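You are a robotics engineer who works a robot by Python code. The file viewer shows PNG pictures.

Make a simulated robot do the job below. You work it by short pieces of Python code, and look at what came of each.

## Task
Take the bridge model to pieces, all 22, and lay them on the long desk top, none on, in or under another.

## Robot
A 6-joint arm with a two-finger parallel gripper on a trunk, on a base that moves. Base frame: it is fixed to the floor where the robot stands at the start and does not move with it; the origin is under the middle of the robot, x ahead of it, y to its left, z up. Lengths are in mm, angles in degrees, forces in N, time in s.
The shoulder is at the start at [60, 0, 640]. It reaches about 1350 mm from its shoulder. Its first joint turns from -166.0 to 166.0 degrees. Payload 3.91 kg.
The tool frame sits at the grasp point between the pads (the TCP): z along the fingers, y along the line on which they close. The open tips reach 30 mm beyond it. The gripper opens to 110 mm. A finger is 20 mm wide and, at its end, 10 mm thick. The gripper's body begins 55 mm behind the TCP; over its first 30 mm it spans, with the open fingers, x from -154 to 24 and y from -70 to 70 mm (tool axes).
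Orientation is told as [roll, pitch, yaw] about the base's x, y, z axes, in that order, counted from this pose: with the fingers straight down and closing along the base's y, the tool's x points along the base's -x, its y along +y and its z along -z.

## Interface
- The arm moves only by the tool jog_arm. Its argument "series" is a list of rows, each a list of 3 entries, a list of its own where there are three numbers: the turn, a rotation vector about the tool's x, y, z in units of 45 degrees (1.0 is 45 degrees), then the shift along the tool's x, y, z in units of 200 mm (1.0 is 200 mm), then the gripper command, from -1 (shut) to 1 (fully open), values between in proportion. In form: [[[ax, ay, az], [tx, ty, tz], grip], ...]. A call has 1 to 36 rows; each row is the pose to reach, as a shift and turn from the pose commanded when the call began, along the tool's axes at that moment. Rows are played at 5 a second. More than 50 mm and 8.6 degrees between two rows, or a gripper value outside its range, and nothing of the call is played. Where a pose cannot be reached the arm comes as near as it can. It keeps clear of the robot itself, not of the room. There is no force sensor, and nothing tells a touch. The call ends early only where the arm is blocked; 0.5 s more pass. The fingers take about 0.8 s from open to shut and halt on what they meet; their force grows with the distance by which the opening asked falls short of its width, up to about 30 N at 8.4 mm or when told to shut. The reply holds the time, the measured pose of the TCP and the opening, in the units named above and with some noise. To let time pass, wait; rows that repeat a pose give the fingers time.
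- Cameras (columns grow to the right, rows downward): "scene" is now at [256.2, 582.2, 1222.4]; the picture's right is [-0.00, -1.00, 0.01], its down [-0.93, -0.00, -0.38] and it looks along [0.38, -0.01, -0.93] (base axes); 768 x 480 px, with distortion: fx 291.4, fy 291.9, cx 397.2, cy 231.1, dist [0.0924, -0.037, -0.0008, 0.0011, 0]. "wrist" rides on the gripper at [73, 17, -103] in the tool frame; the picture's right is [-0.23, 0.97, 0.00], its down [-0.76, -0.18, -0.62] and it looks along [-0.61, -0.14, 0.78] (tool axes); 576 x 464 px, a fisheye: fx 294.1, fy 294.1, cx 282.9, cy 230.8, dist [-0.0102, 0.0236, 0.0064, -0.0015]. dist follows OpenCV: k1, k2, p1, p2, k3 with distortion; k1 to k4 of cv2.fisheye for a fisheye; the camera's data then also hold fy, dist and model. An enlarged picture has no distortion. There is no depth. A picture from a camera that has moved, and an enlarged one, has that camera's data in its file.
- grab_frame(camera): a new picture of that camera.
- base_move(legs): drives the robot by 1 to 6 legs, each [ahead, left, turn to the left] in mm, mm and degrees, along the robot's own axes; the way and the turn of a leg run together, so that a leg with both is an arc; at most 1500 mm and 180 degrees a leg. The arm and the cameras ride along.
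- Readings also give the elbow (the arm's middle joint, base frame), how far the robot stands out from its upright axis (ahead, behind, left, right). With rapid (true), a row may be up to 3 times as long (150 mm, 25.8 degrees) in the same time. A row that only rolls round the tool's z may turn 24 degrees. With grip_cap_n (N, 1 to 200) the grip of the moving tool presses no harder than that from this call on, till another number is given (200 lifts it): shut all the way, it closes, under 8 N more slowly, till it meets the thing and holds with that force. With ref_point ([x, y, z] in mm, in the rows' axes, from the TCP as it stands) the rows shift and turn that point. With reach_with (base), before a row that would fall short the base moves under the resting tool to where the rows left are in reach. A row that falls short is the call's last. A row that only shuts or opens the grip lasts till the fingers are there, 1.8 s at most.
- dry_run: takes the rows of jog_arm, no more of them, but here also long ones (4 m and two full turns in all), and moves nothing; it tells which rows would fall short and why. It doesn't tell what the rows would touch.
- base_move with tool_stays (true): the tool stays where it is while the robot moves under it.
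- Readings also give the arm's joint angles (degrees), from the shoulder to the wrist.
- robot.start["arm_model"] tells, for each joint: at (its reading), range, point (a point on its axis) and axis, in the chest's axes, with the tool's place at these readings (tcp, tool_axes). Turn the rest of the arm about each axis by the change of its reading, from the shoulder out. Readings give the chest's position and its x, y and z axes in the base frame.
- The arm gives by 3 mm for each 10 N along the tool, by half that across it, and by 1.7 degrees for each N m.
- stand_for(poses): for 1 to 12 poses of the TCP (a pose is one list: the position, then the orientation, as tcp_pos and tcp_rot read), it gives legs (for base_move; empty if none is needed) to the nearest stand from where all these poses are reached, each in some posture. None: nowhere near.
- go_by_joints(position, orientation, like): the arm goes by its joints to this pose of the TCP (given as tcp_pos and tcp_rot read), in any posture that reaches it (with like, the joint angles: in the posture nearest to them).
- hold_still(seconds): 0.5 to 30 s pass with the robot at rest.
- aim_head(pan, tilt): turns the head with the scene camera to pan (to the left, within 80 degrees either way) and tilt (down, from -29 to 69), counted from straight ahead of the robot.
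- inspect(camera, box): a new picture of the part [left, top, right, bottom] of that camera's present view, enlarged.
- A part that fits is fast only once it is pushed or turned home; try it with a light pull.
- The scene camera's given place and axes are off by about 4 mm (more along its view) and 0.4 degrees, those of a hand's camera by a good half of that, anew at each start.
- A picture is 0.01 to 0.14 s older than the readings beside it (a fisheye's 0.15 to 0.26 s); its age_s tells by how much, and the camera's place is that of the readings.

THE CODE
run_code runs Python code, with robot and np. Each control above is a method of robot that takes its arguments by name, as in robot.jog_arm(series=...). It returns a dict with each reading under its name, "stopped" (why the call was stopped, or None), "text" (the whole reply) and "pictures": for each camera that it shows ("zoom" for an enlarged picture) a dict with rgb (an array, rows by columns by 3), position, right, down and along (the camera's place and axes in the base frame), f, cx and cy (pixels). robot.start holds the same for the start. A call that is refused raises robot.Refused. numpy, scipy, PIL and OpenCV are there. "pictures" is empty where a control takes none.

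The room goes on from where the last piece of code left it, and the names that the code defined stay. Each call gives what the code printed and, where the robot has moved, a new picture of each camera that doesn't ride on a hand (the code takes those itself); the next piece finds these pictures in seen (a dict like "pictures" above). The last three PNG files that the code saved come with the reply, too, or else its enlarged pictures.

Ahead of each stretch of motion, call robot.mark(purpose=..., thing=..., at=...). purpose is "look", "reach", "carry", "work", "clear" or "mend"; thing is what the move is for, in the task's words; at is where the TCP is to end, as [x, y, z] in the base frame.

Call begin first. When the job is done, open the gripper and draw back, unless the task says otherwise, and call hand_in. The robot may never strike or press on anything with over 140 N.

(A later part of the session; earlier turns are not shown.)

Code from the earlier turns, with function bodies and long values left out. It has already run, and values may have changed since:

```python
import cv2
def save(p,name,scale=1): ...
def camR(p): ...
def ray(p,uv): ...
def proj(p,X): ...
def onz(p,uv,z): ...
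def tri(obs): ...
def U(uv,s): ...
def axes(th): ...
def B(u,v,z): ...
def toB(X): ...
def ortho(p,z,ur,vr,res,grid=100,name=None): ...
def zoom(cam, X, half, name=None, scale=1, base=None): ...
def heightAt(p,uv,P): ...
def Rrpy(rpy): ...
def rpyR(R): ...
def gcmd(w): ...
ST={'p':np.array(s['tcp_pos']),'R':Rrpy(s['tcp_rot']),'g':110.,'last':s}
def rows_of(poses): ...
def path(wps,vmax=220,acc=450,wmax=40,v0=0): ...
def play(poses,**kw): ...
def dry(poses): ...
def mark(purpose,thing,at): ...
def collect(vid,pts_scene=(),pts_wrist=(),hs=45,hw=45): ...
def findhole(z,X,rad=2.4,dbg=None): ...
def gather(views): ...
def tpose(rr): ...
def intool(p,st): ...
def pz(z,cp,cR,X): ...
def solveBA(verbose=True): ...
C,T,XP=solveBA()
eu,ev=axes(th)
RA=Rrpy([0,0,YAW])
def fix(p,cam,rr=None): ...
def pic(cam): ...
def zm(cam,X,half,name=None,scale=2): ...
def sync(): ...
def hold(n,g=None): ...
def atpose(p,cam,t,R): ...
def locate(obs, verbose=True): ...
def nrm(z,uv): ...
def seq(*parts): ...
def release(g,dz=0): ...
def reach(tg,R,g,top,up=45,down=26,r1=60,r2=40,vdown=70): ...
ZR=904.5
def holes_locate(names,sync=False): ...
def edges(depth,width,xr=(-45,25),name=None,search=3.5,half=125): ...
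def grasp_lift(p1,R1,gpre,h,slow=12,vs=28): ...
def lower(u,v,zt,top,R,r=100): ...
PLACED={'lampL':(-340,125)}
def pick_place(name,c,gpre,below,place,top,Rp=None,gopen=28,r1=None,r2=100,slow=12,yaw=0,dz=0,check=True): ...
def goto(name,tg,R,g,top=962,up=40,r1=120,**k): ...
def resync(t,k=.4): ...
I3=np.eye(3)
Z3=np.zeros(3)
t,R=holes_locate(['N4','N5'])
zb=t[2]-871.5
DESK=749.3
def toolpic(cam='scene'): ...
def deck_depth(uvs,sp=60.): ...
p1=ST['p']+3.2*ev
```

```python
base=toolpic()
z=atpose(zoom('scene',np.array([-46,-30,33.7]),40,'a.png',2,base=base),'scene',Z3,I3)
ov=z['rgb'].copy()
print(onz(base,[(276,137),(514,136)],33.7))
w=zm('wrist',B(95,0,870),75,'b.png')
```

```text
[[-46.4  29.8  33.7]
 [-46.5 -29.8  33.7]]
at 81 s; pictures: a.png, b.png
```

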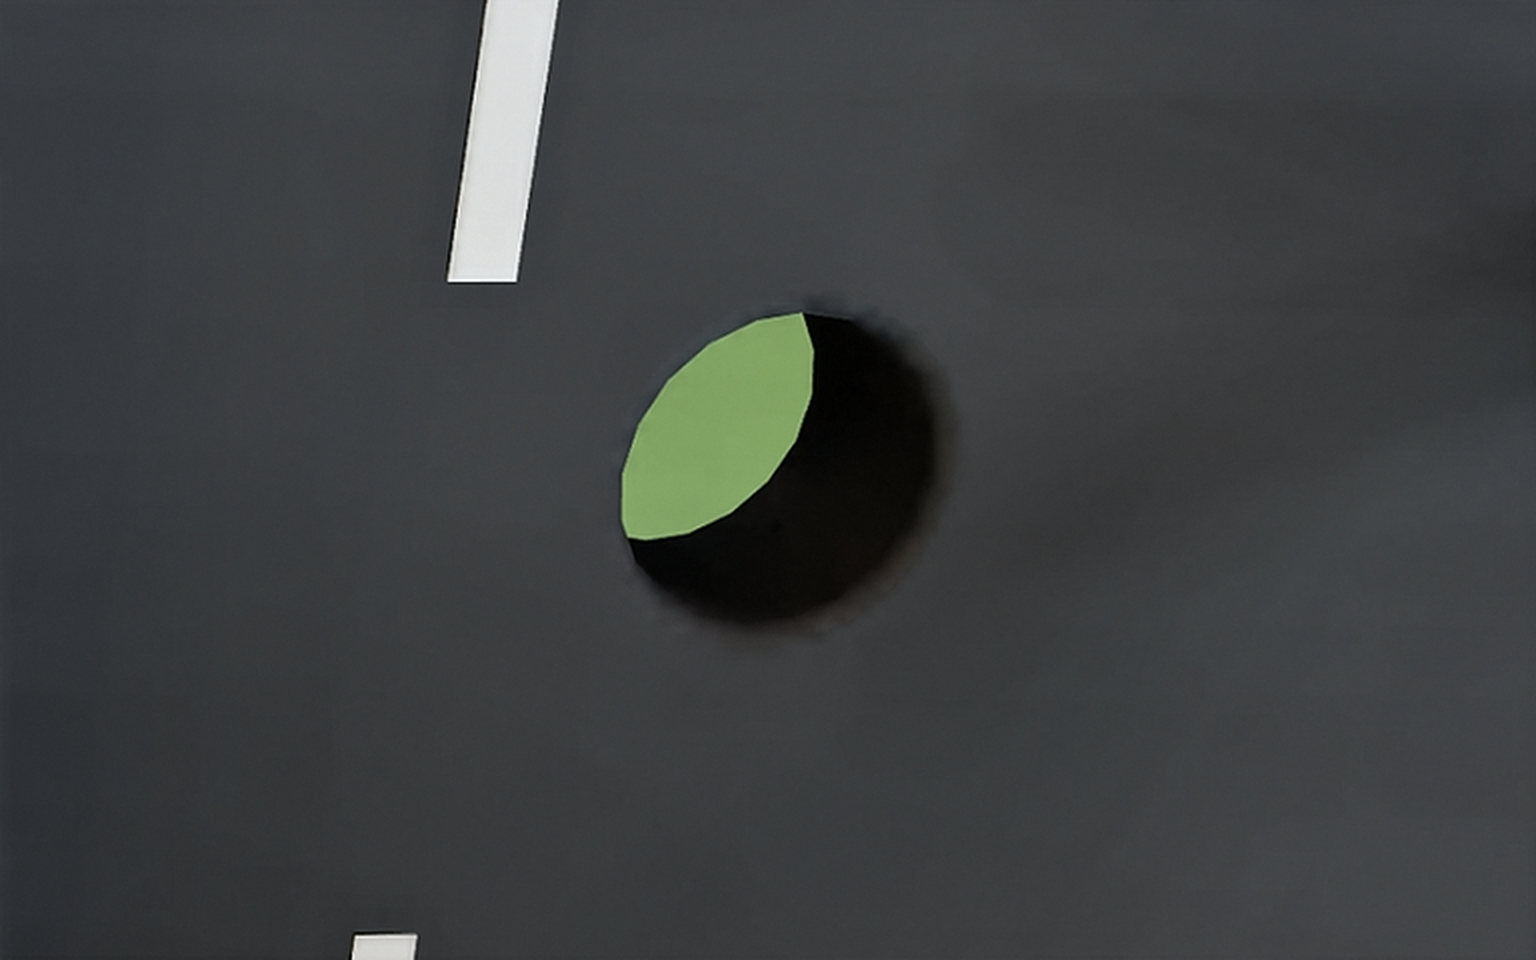

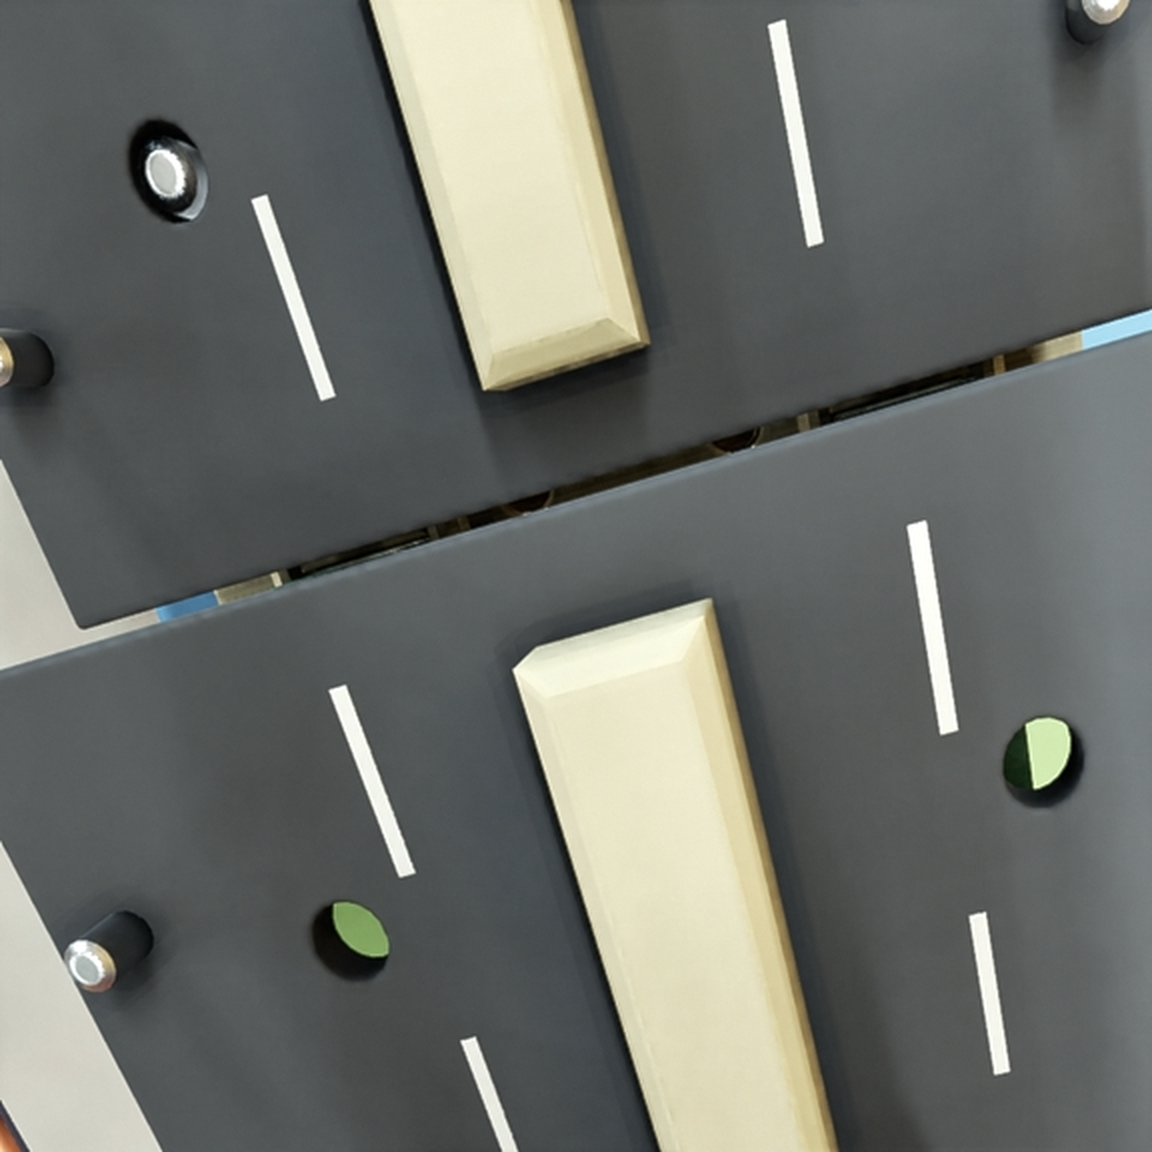

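```python
top=onz(z,U([(803,313),(710,345),(638,428),(622,515),(640,570),(760,628),(900,560),(948,430),(880,332)],2),33.7)[:,:2]
A=np.c_[2*top,np.ones(len(top))]; k=np.linalg.lstsq(A,(top**2).sum(1),rcond=None)[0]; cc=k[:2]; rad=np.sqrt(k[2]+cc@cc); print(cc,rad)
for tk in (5,6,7,8,9,10):
    q=onz(z,U([(814,352),(797,440),(768,482),(731,513),(645,540)],2),33.7+tk)[:,:2]; print(tk,(np.linalg.norm(q-cc,axis=1)-rad).round(2).tolist())
```

```text
[-46.3 -30. ] 3.317765411040199
5 [-0.75, -1.18, -1.21, -1.1, -0.56]
6 [-0.52, -0.75, -0.76, -0.71, -0.4]
7 [-0.25, -0.31, -0.31, -0.3, -0.19]
8 [0.06, 0.13, 0.14, 0.12, 0.06]
9 [0.4, 0.57, 0.59, 0.55, 0.34]
10 [0.75, 1.02, 1.04, 0.98, 0.66]
at 81 s; pictures: none, as the robot has not moved
```

```python
def put(name,place,below,top,R,gopen,r=60):
    zt=DESK+below-0.6
    mark('carry',name+' to the desk top',B(*place,zt))
    play(path(lower(*place,zt,top,R,r))); a0=pic('scene')
    mark('clear',name,ST['p']); release(gopen); PLACED[name]=place
    a1=pic('scene'); save(np.hstack([a0['rgb'],a1['rgb']]),'rel.png',1)
DESK=749.0
put('right deck',(445,-35),41.6,943,RA,30,r=70)
goto('middle deck, by its centre strip',B(0,0,905),RA,30,top=962,up=95,r1=75)
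c,a=edges(21,14)
save(pic('wrist'),'w.png',2)
```

```text
t 83.9 rows 14 at [444.  -34.8 791.6] err [-1.   0.2  1.6] rot err [0.26, -0.11, -0.23] grip 13.7 stopped None
t 85.2 rows 1 at [444.  -34.8 789.7] err [-1.   0.2 -0.3] rot err [0.32, 0.03, -0.23] grip 30.2 stopped None
t 89.1 rows 17 at [  0.1   4.5 905.8] err [0.1 4.5 0.8] rot err [0.22, -0.01, -0.23] grip 30.2 stopped None
bar: y -3.50 yaw 1.50 width 13.5 score 3.4
at 89 s; pictures: scene, rel.png, w.png
```

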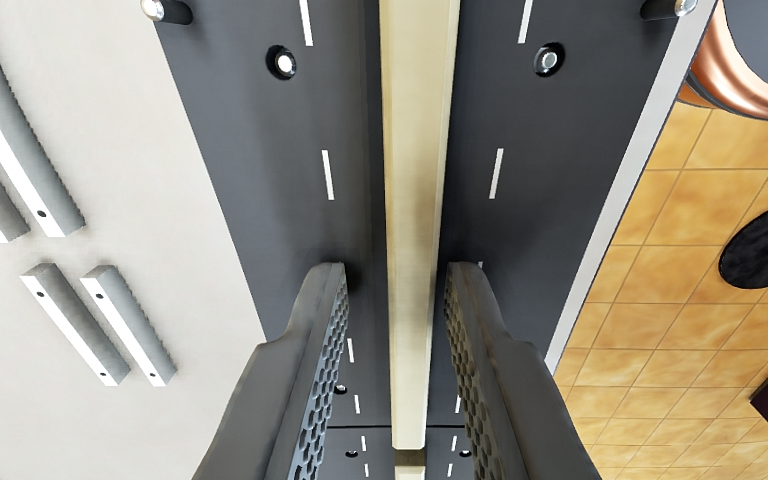

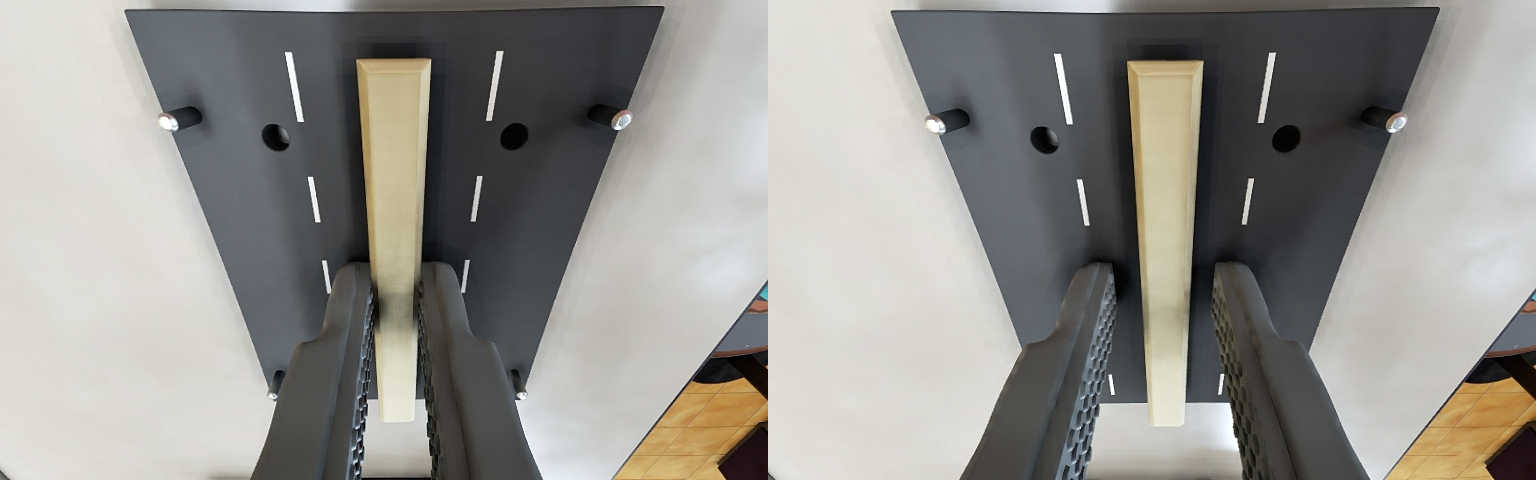

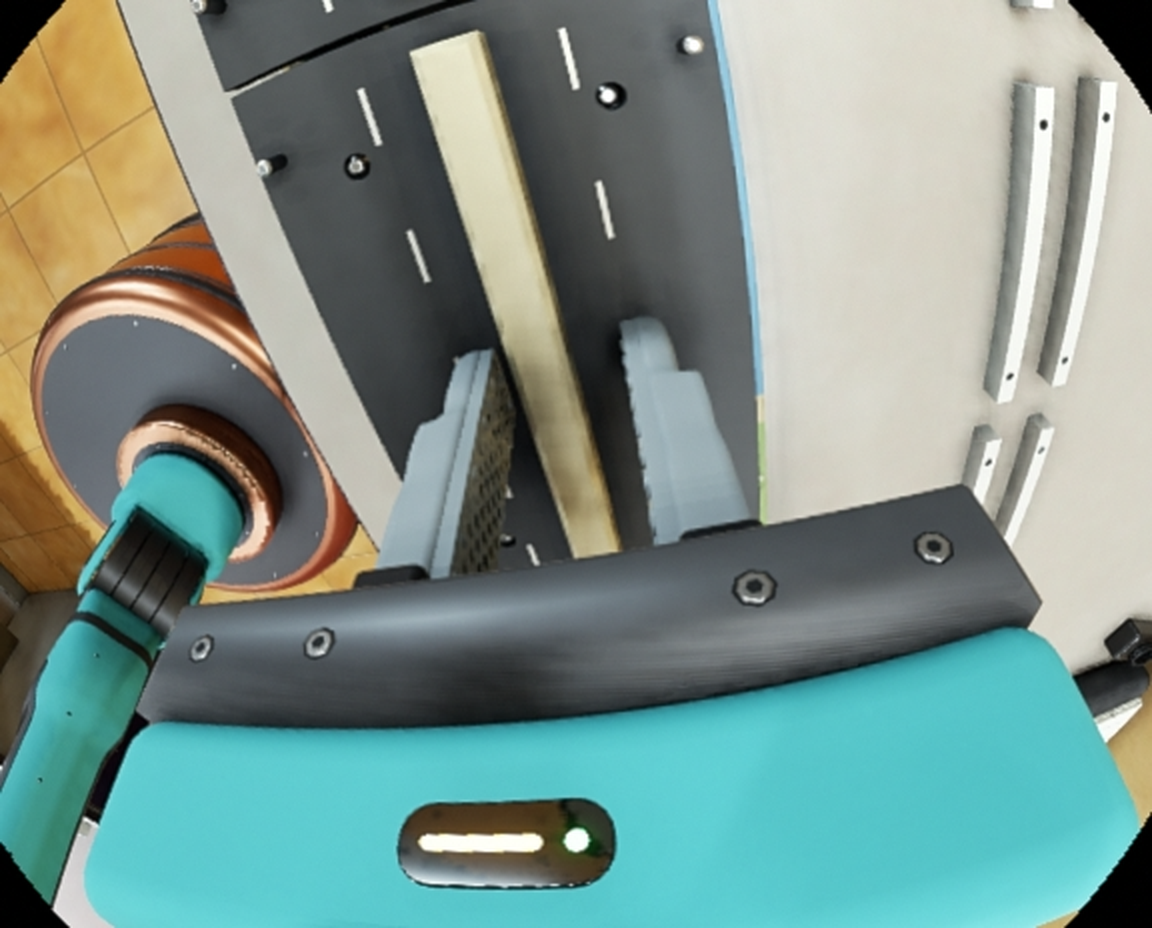

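```python
c,a=edges(21,14,search=6)
r=robot.hold_still(seconds=0.5); ST['last']=r; print(toB(r['tcp_pos']),r['robot x, y, heading'],r['chest position'],r['chest axes'])
c,a=edges(21,14,search=6)
print(r['text'])
```

```text
bar: y -4.55 yaw -0.20 width 13.6 score 23.6
[ -0.3   4.7 905.3] [-1.1, 1.0, 0.0] [62.4, 0.4, 640.7] [[1.0, 0.0, -0.0027], [0.0, 1.0, -0.002], [0.0027, 0.002, 1.0]]
bar: y -4.85 yaw -0.20 width 13.7 score 23.2
t: 89.6
tcp_pos: [504.4, 492.5, 905.3]
tcp_rot: [0.1, 0.2, -67.0]
grip_width: 30.2
joint angles: [-47.9, 7.2, 0.0, 99.0, 0.1, 73.4, 114.8]
elbow: [141.9, 88.1, 1222.8]
robot x, y, heading: [-1.1, 1.0, 0.0]
stands out: [579.0, 305.0, 589.0, 305.0]
chest position: [62.4, 0.4, 640.7]
chest axes: [[1.0, 0.0, -0.0027], [0.0, 1.0, -0.002], [0.0027, 0.002, 1.0]]
head pan, tilt: [-0.1, 30.9]
at 90 s; pictures: scene, 220_zoom.png, 223_zoom.png
```

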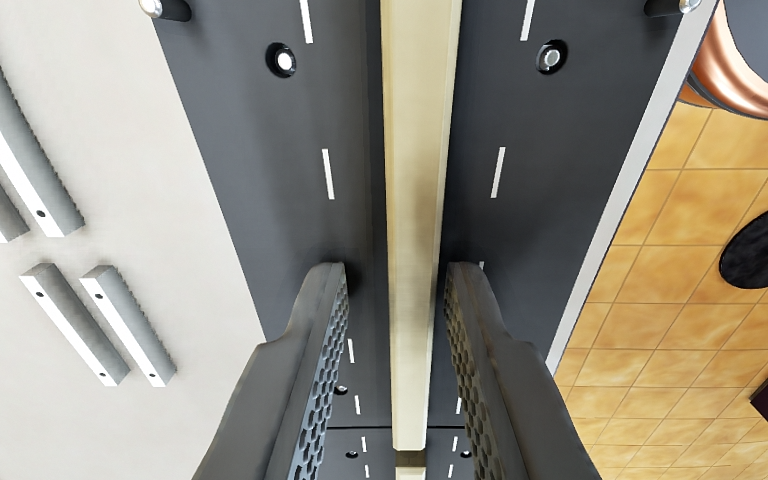

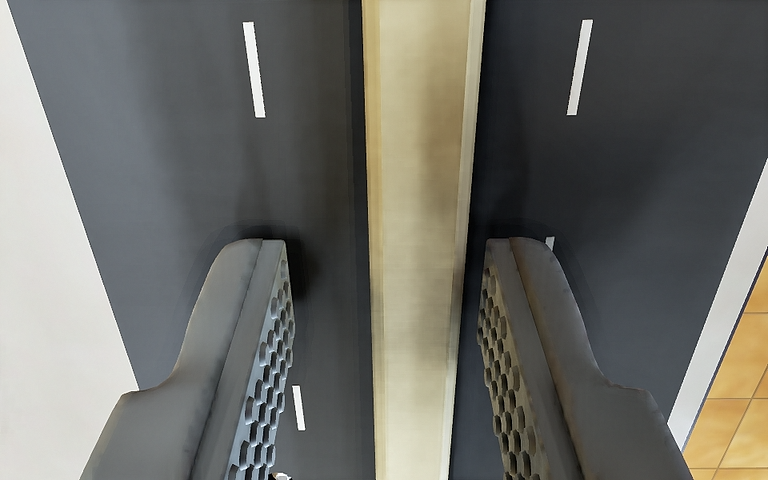

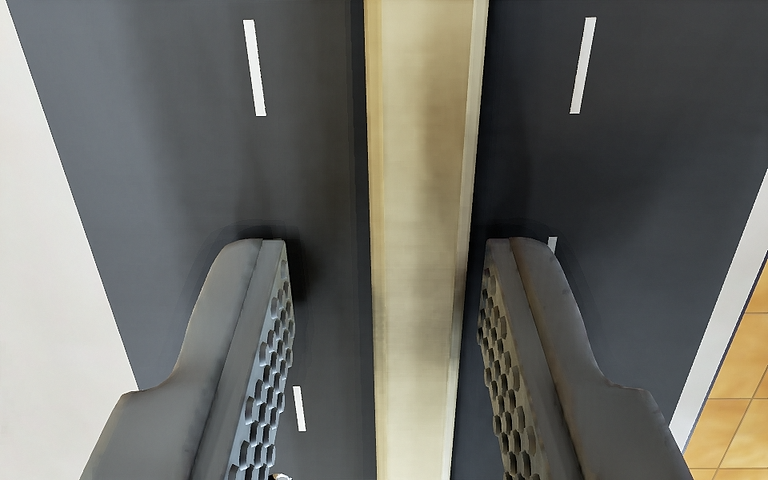

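```python
ST['p']=ST['p']+3.0*ev
mark('reach','middle deck, by its centre strip',ST['p']-4.8*ev)
r=play([(ST['p']-4.8*ev,RA,21)])
c,a=edges(21,14,search=3,xr=(-48,-12))
base=toolpic(); print(base['rgb'].shape)
def dark_holes(guess,dep):
    # centres of the deck's holes (bright pin tops inside), in the tool frame
    out=[]
    for g in guess:
        z=atpose(zoom('scene',np.array([*g,dep]),45,base=base),'scene',Z3,I3)
        xs=np.arange(-7,7,.1); XX,YY=np.meshgrid(g[0]+xs,g[1]+xs,indexing='ij')
        uv=proj(z,np.stack([XX,YY,np.full_like(XX,dep)],-1)).reshape(len(xs),len(xs),2).astype(np.float32)
        out.append(cv2.remap(z['rgb'],uv[...,0],uv[...,1],cv2.INTER_LINEAR))
    return out
```

```text
t 90.8 rows 1 at [  1.8  -0.5 906.8] err [1.8 1.3 1.8] rot err [0.29, -0.42, -0.23] grip 25.5 stopped None
bar: y -0.05 yaw -0.20 width 13.5 score 26.4
(480, 768, 3)
at 91 s; pictures: scene, 227_zoom.png
```

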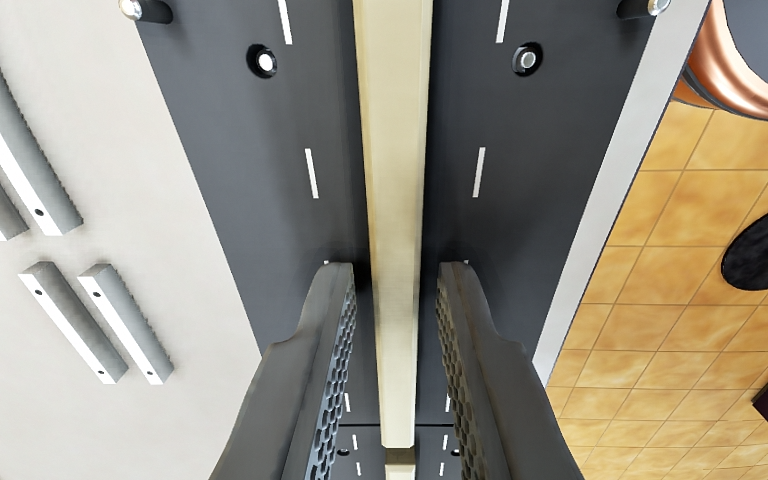

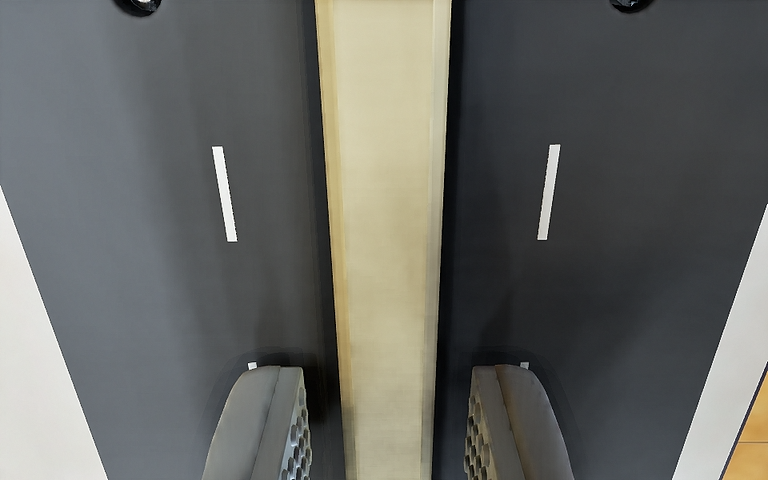

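```python
dep=deck_depth([(262,61),(527.7,59)])
pick_place('middle deck',0,20,dep+7.9,(455,115),950,gopen=30,r2=70)
goto('left deck, by its centre strip',B(-163,0,905),RA,33,top=962,up=80,r1=90)
c,a=edges(21,14,search=6)
save(pic('wrist'),'w.png',2)
```

```text
depth 35.9 holes in tool [[-62.3, 30.0, 35.9], [-62.5, -30.0, 35.9]]
t 95.8 rows 22 at [452.9 113.  791.6] err [-2.1 -2.  -0.6] rot err [0.17, -0.14, -0.23] grip 13.6 stopped None
t 96.3 rows 1 at [452.8 112.8 791.1] err [-2.2 -2.2 -1.1] rot err [0.17, -0.14, -0.23] grip 30.3 stopped None
t 101.5 rows 21 at [-165.4    0.8  905.3] err [-2.4  0.8  0.3] rot err [0.17, -0.14, -0.23] grip 32.6 stopped None
bar: y -2.90 yaw -0.10 width 13.8 score 25.1
at 102 s; pictures: scene, rel.png, w.png
```

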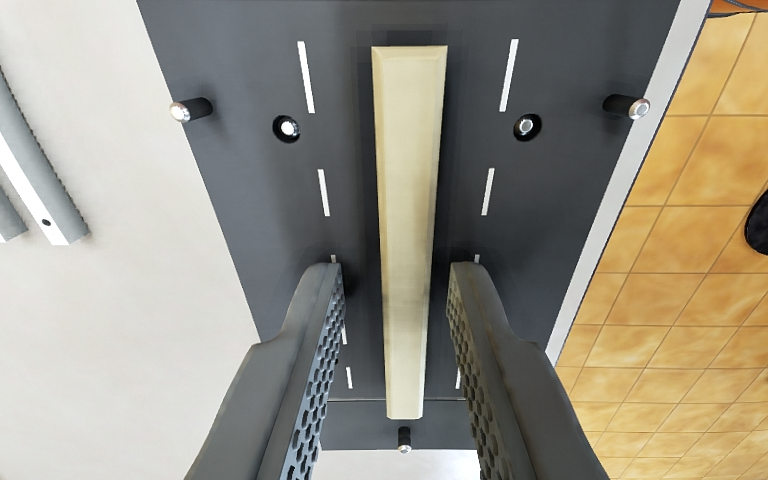

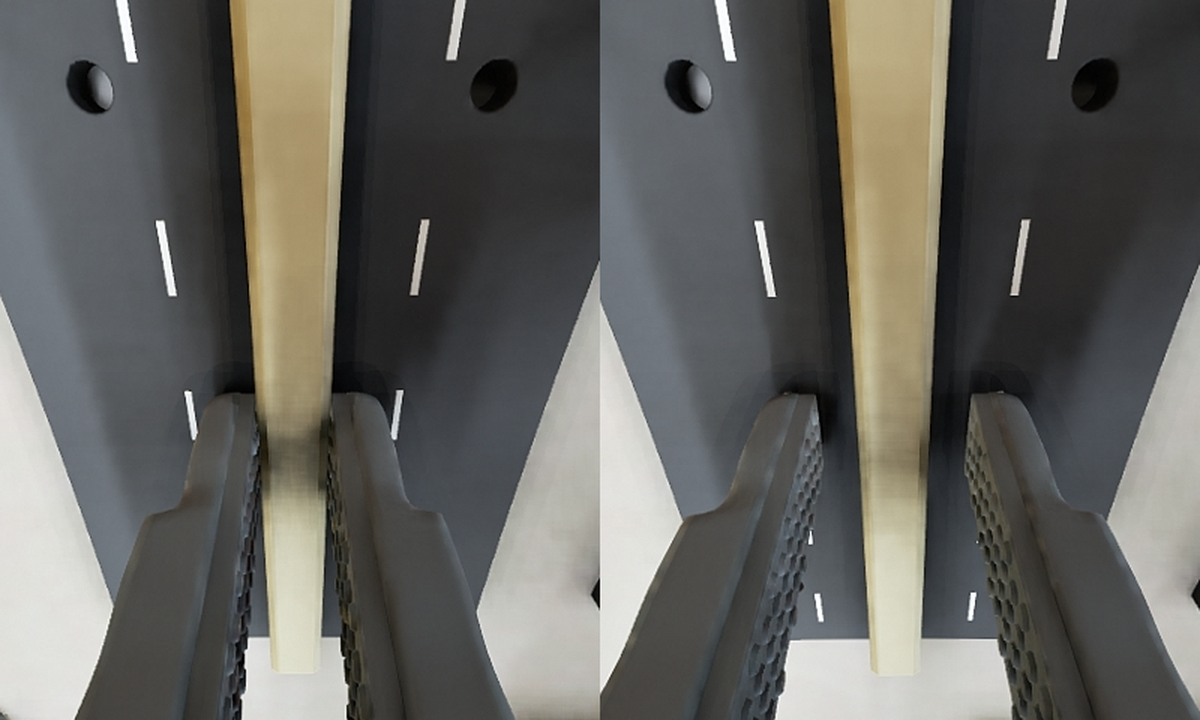

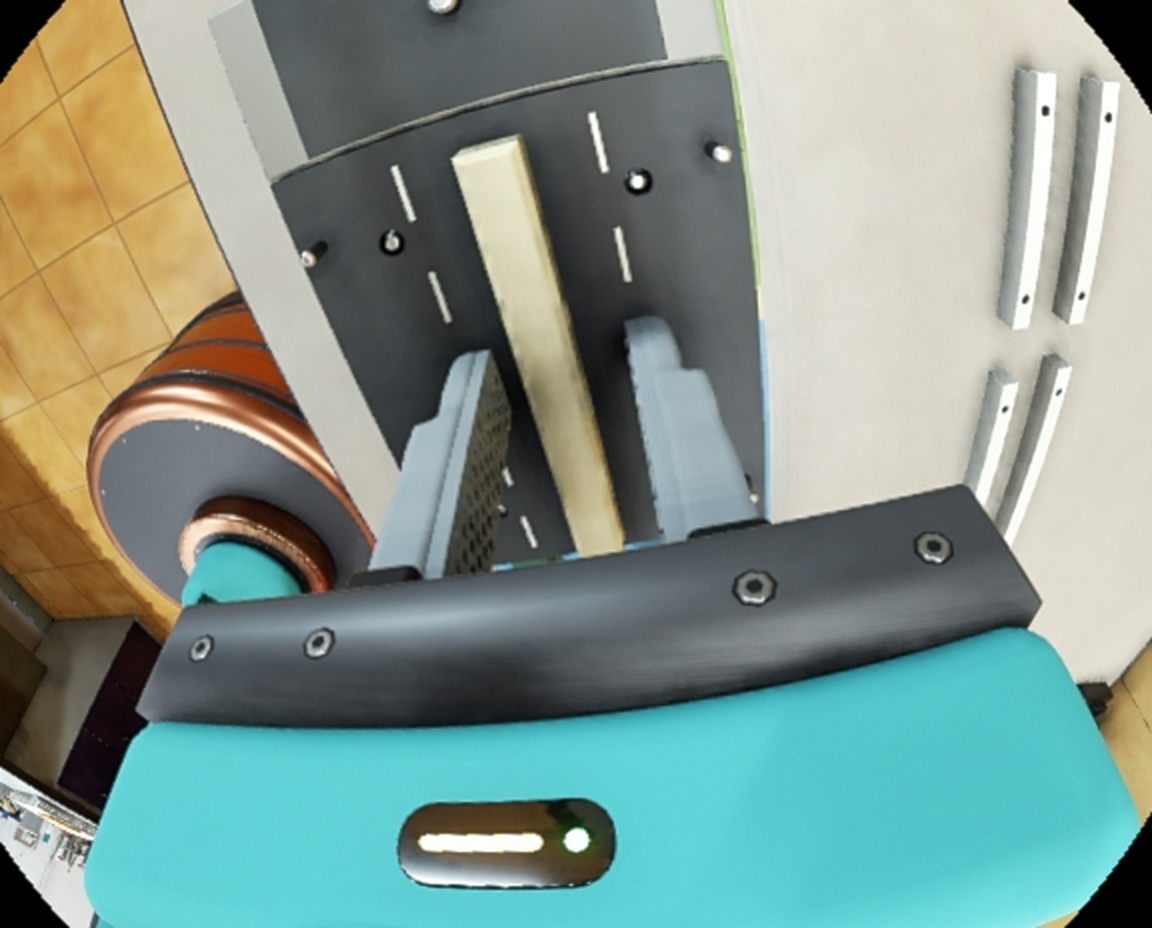

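```python
dep=deck_depth([(286.3,128.5),(527.5,127)])
ST['p']=ST['p']+1.2*ev
pick_place('left deck',-2.9,20,dep+7.9,(-455,-30),948,gopen=30,r2=65)
tg=B(-163,30,945)
mark('reach','far beam of the left span',tg)
p=ST['p']
r=play(path([dict(p=[p[0],p[1],945],r=75),dict(p=tg,R=RA,g=34)]),grip_cap_n=16)
save(pic('wrist'),'w.png',2)
```

```text
depth 34.4 holes in tool [[-48.3, 27.1, 34.4], [-48.4, -32.9, 34.4]]
t 106.3 rows 18 at [-455.1  -30.5  792.3] err [-0.1 -0.5  1.6] rot err [0.04, -0.09, -0.13] grip 13.1 stopped None
t 106.8 rows 1 at [-456.3  -29.6  793.2] err [-1.3  0.4  2.5] rot err [0.0, 0.0, -0.13] grip 30.3 stopped None
t 109.6 rows 12 at [-160.9   27.7  946. ] err [ 2.1 -2.3  1. ] rot err [0.35, -0.07, -0.13] grip 34.3 stopped None
at 110 s; pictures: scene, rel.png, w.png
```

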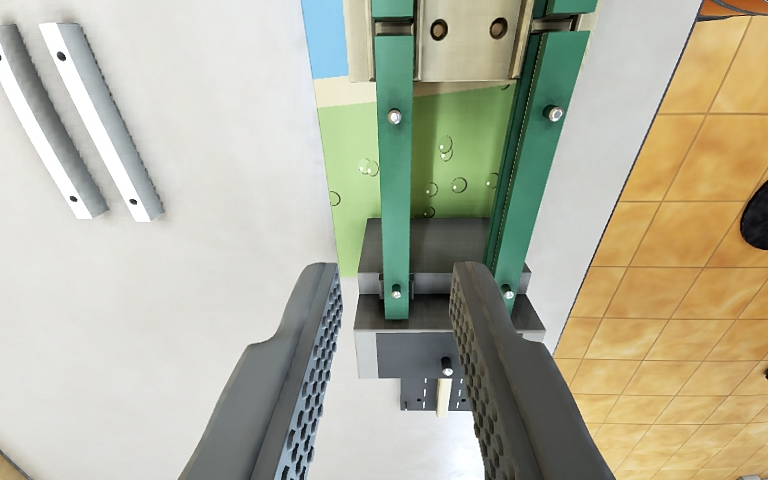

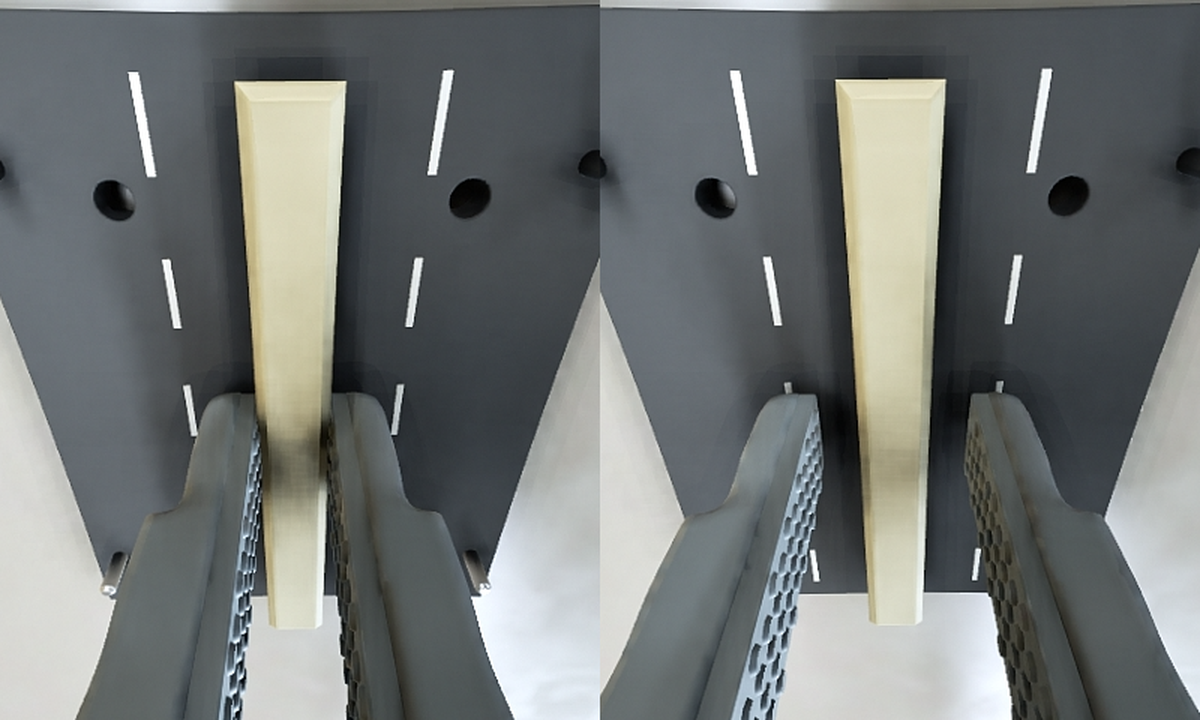

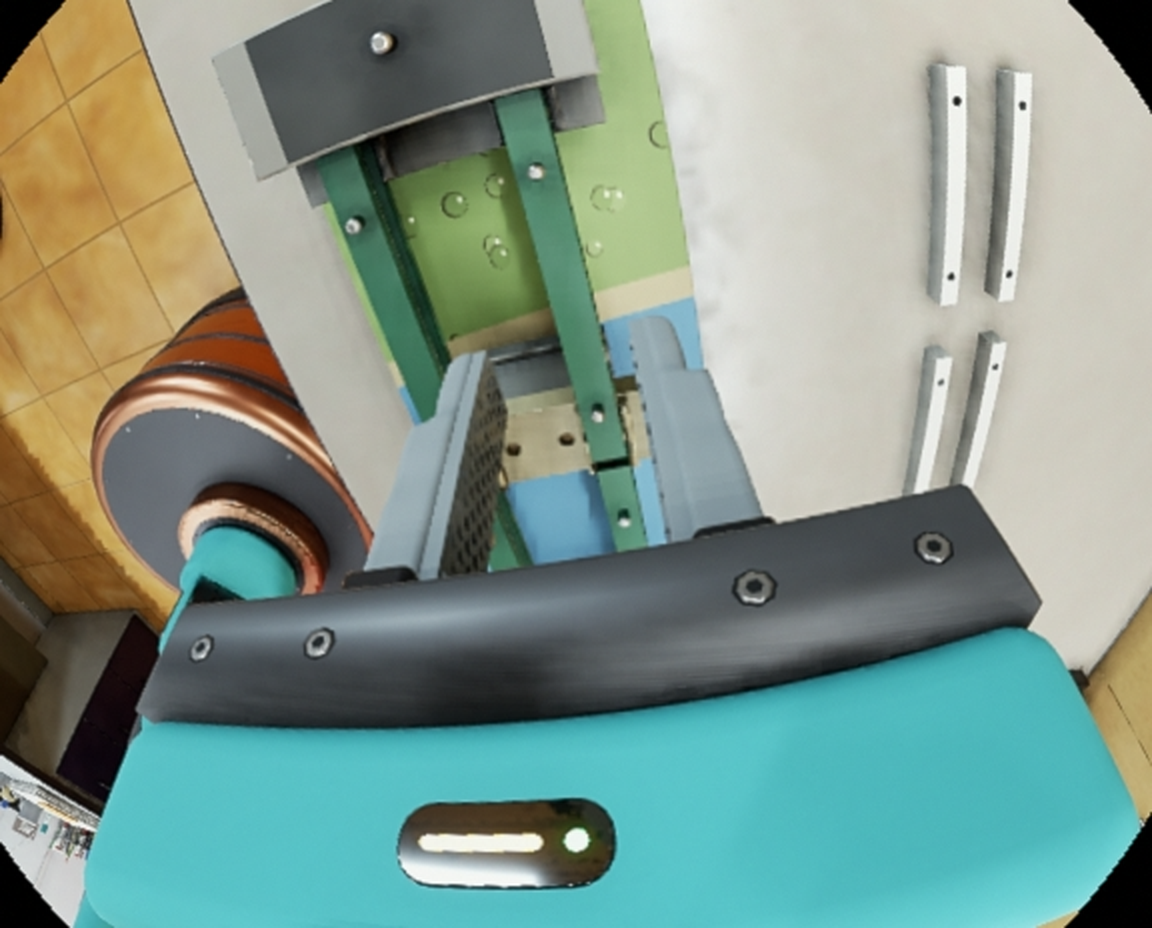

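```python
def cz(cam,X,half,name=None,scale=2):
    base=atpose(robot.grab_frame(camera=cam)['pictures'][cam],cam,ST['p'],ST['R'])
    return atpose(zoom(cam,X,half,name,scale,base=base),cam,ST['p'],ST['R'])
G1=cz('scene',B(-110,0,850),95,'a.png'); G2=cz('scene',B(-225,5,850),70,'b.png'); G3=cz('wrist',B(-205,0,850),85,'c.png')
G4=cz('wrist',B(-100,15,845),50)
```

```text
at 110 s; pictures: a.png, b.png, c.png
```

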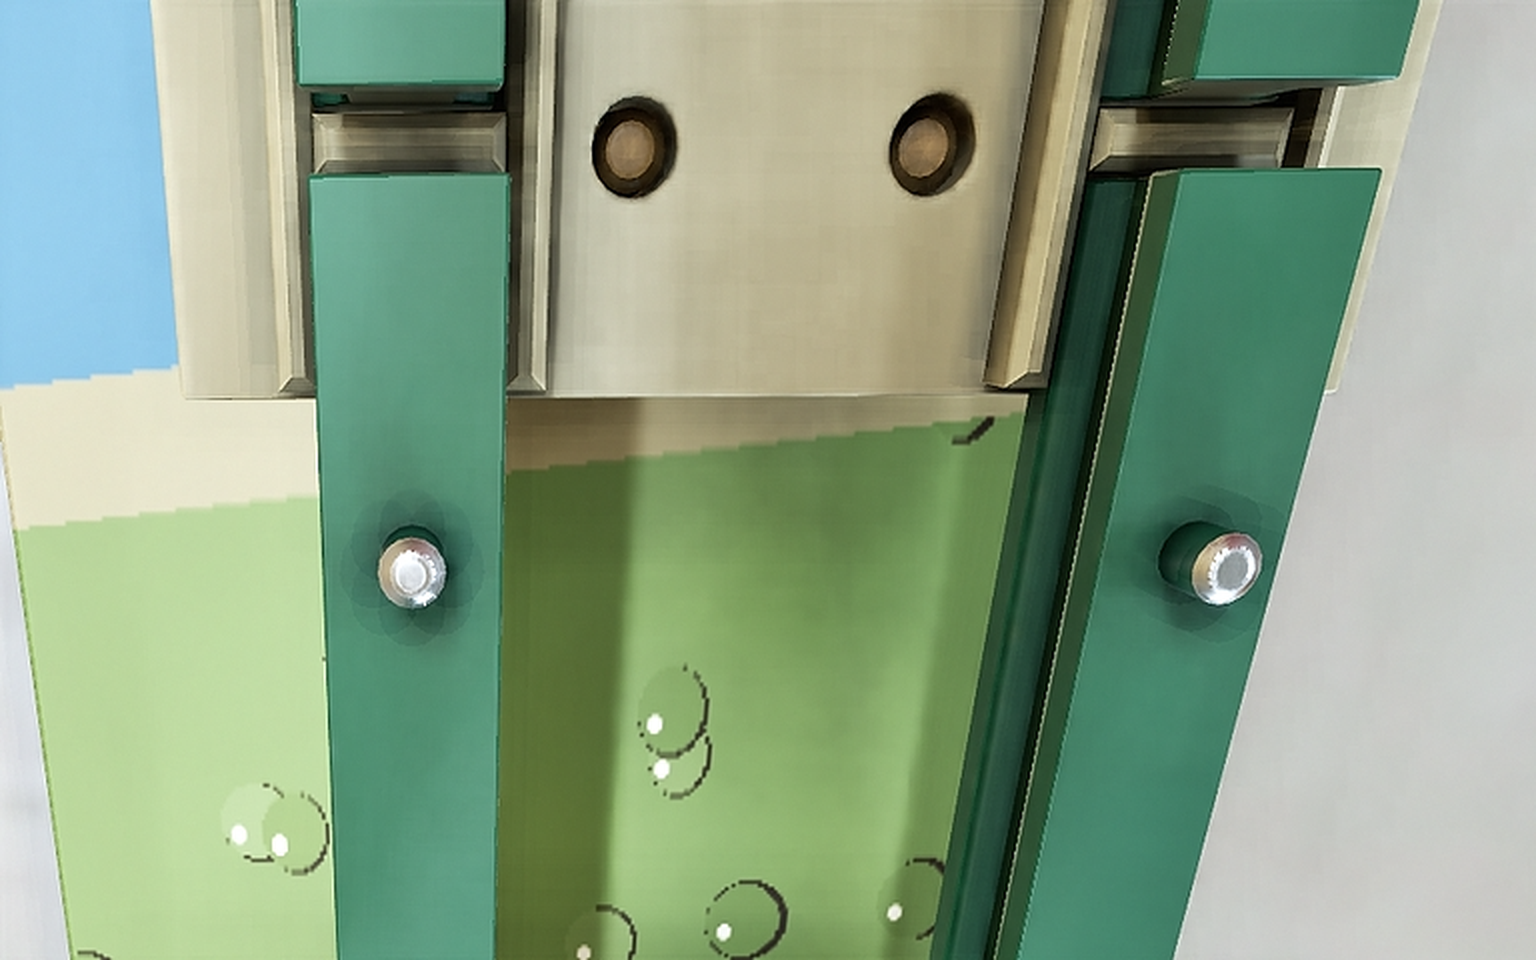

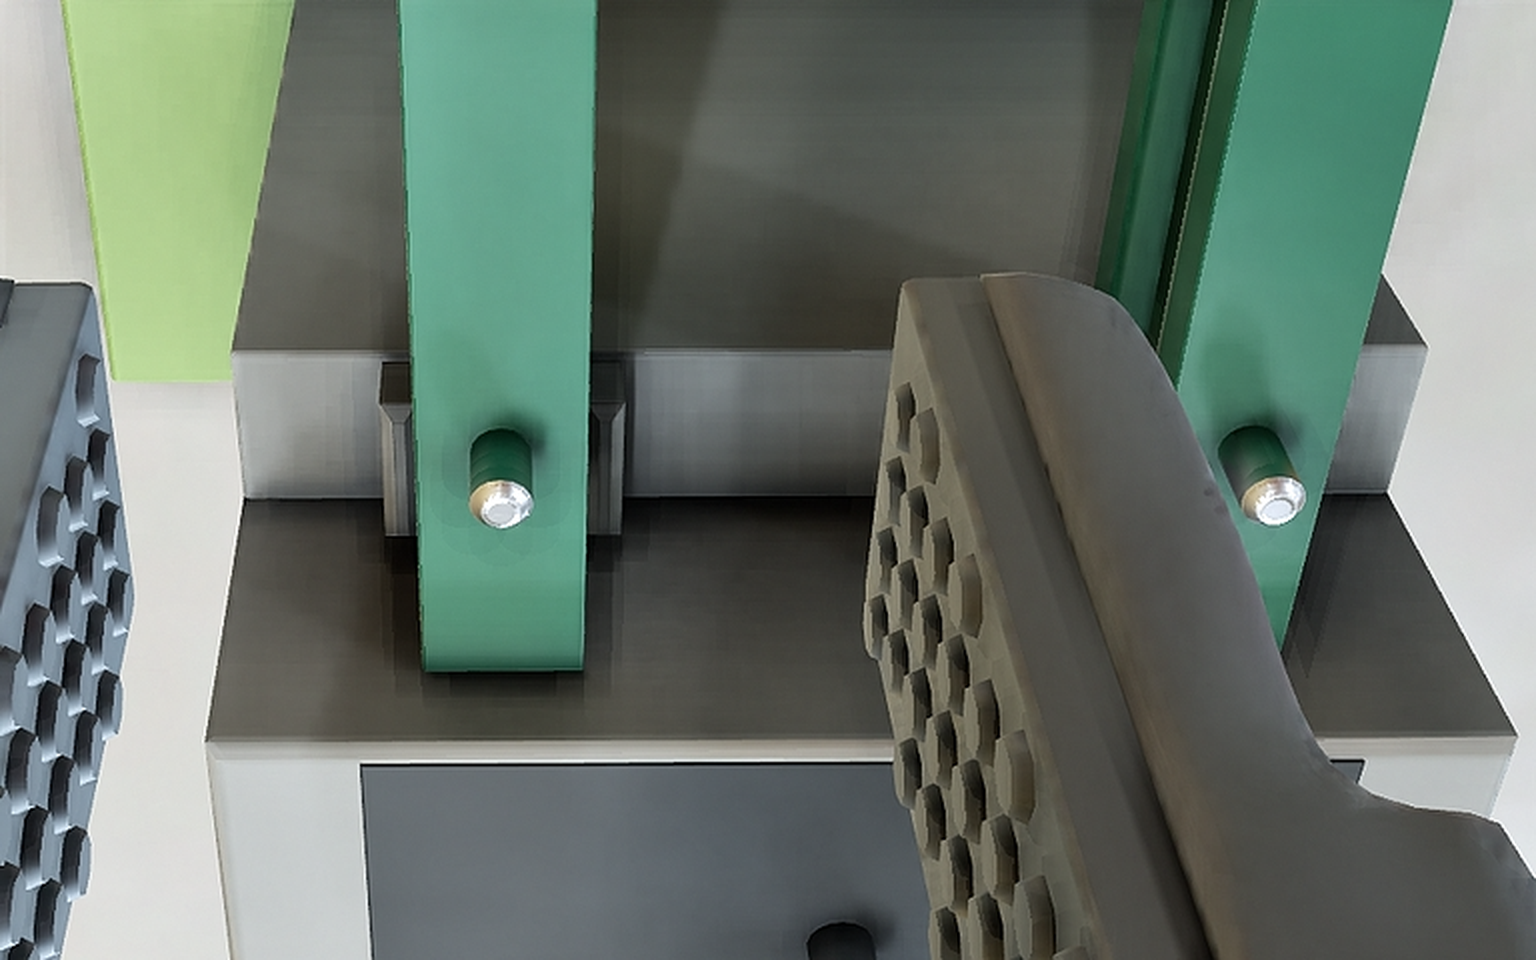

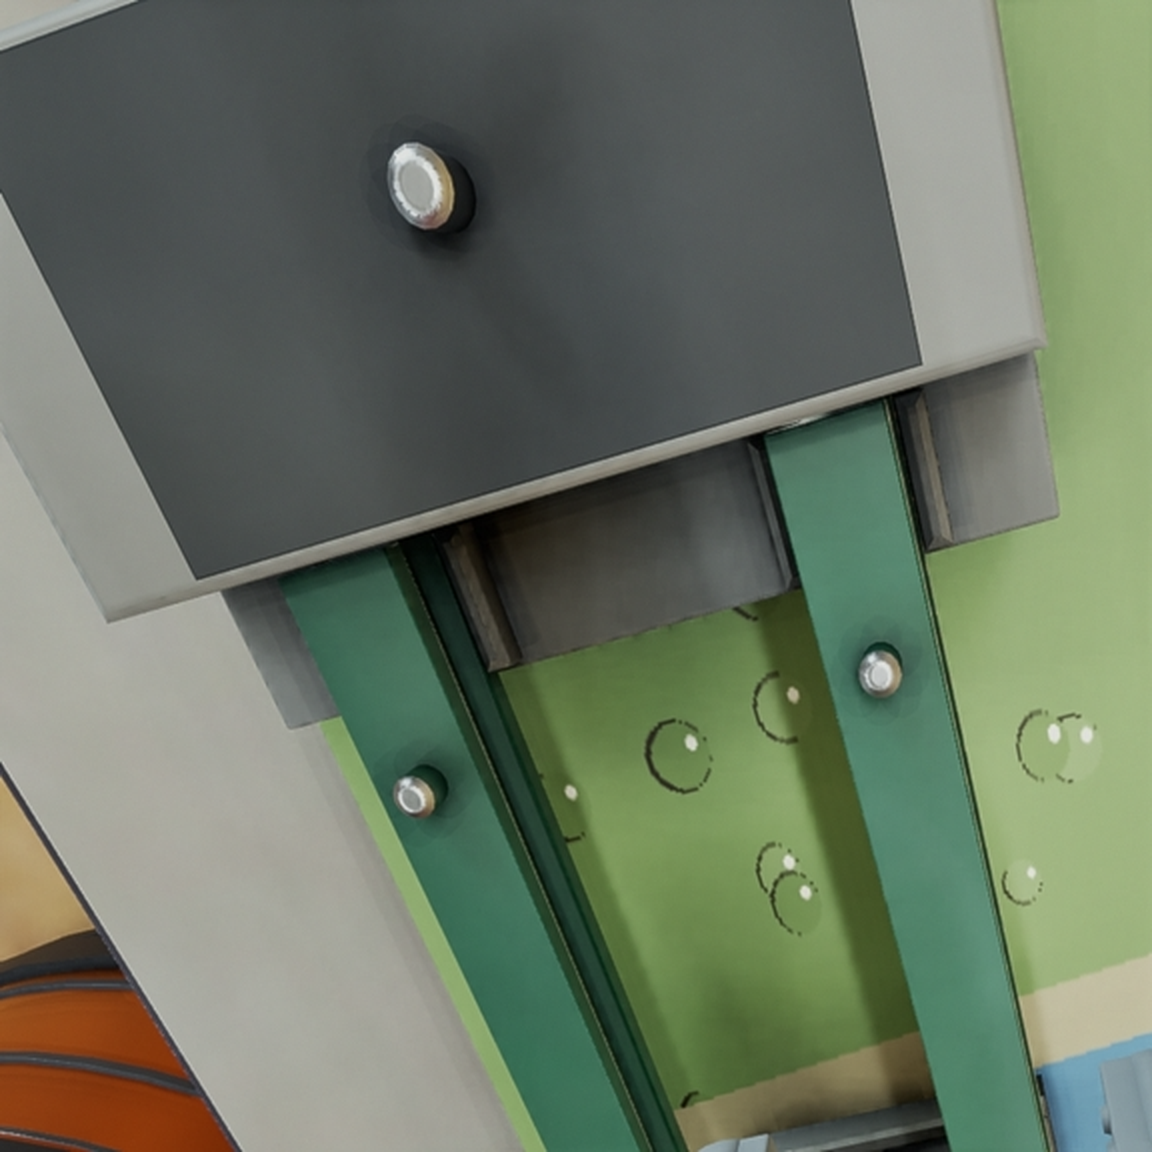

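```python
PINL=B(-258.7,0,879.9)
obs=[('scene',G2,U((360,765),2),XP['rIF']),('scene',G2,U((1364,759),2),XP['rIN']),('wrist',G3,U((921,365),2),XP['rIF']),('wrist',G3,U((197,579),2),XP['rIN']),('wrist',G3,U((413,187),2),PINL)]
t,R=locate(obs)
g1,g2=atpose(G1,'scene',t,R),atpose(G2,'scene',t,R); g3,g4=atpose(G3,'wrist',t,R),atpose(G4,'wrist',t,R)
for n,a_,b_ in [('pinF',(501,510),(880,676)),('pinN',(1274,506),(412,799)),('seat far',(232,351),(1059,516)),('seat near',(1426,346),(290,728))]:
    X,e=tri([(g2,U(a_,2)),(g3,U(b_,2))]); print(n,toB(X),e)
print('beam F end',toB(onz(g1,U([(310,175),(511,173),(337,950),(496,950)],2),863.5)))
print('beam N end',toB(onz(g1,U([(1180,169),(1382,168)],2),863.5)))
print('beam F other end',toB(onz(g2,U([(423,672),(585,670)],2),863.5)))
print('mid beam',toB(onz(g1,U([(299,85),(503,82)],2),863.5)))
print('cap corners',toB(onz(g1,U([(185,398),(1338,392),(635,147),(932,143)],2),841.5)))
save(g4,'a.png',2)
```

```text
true-cmd uvz [-2.55, -1.16, -2.43] rot uvz [-0.2, -0.05, -0.01] res [-9.7 -0.6  1.2 -0.9  1.2  0.1 -4.9  0.5 -0.5 -2.4]
pinF [-208.6   29.4  870.4] [0.7, 0.7]
pinN [-208.4  -29.4  870.6] [0.3, 0.3]
seat far [-216.2   53.5  841.8] [0.8, 0.8]
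seat near [-215.8  -53.6  842.5] [0.4, 0.4]
beam F end [[ -96.7   35.6  863.5]
 [ -96.6   22.1  863.5]
 [-152.7   35.6  863.5]
 [-152.8   21.9  863.5]]
beam N end [[-96.5 -22.9 863.5]
 [-96.4 -36.5 863.5]]
beam F other end [[-233.4   35.4  863.5]
 [-233.3   21.6  863.5]]
mid beam [[-91.7  36.1 863.5]
 [-91.6  22.7 863.5]]
cap corners [[-111.7   48.1  841.5]
 [-111.5  -49.7  841.5]
 [ -94.    11.2  841.5]
 [ -93.8  -12.2  841.5]]
at 110 s; pictures: a.png
```

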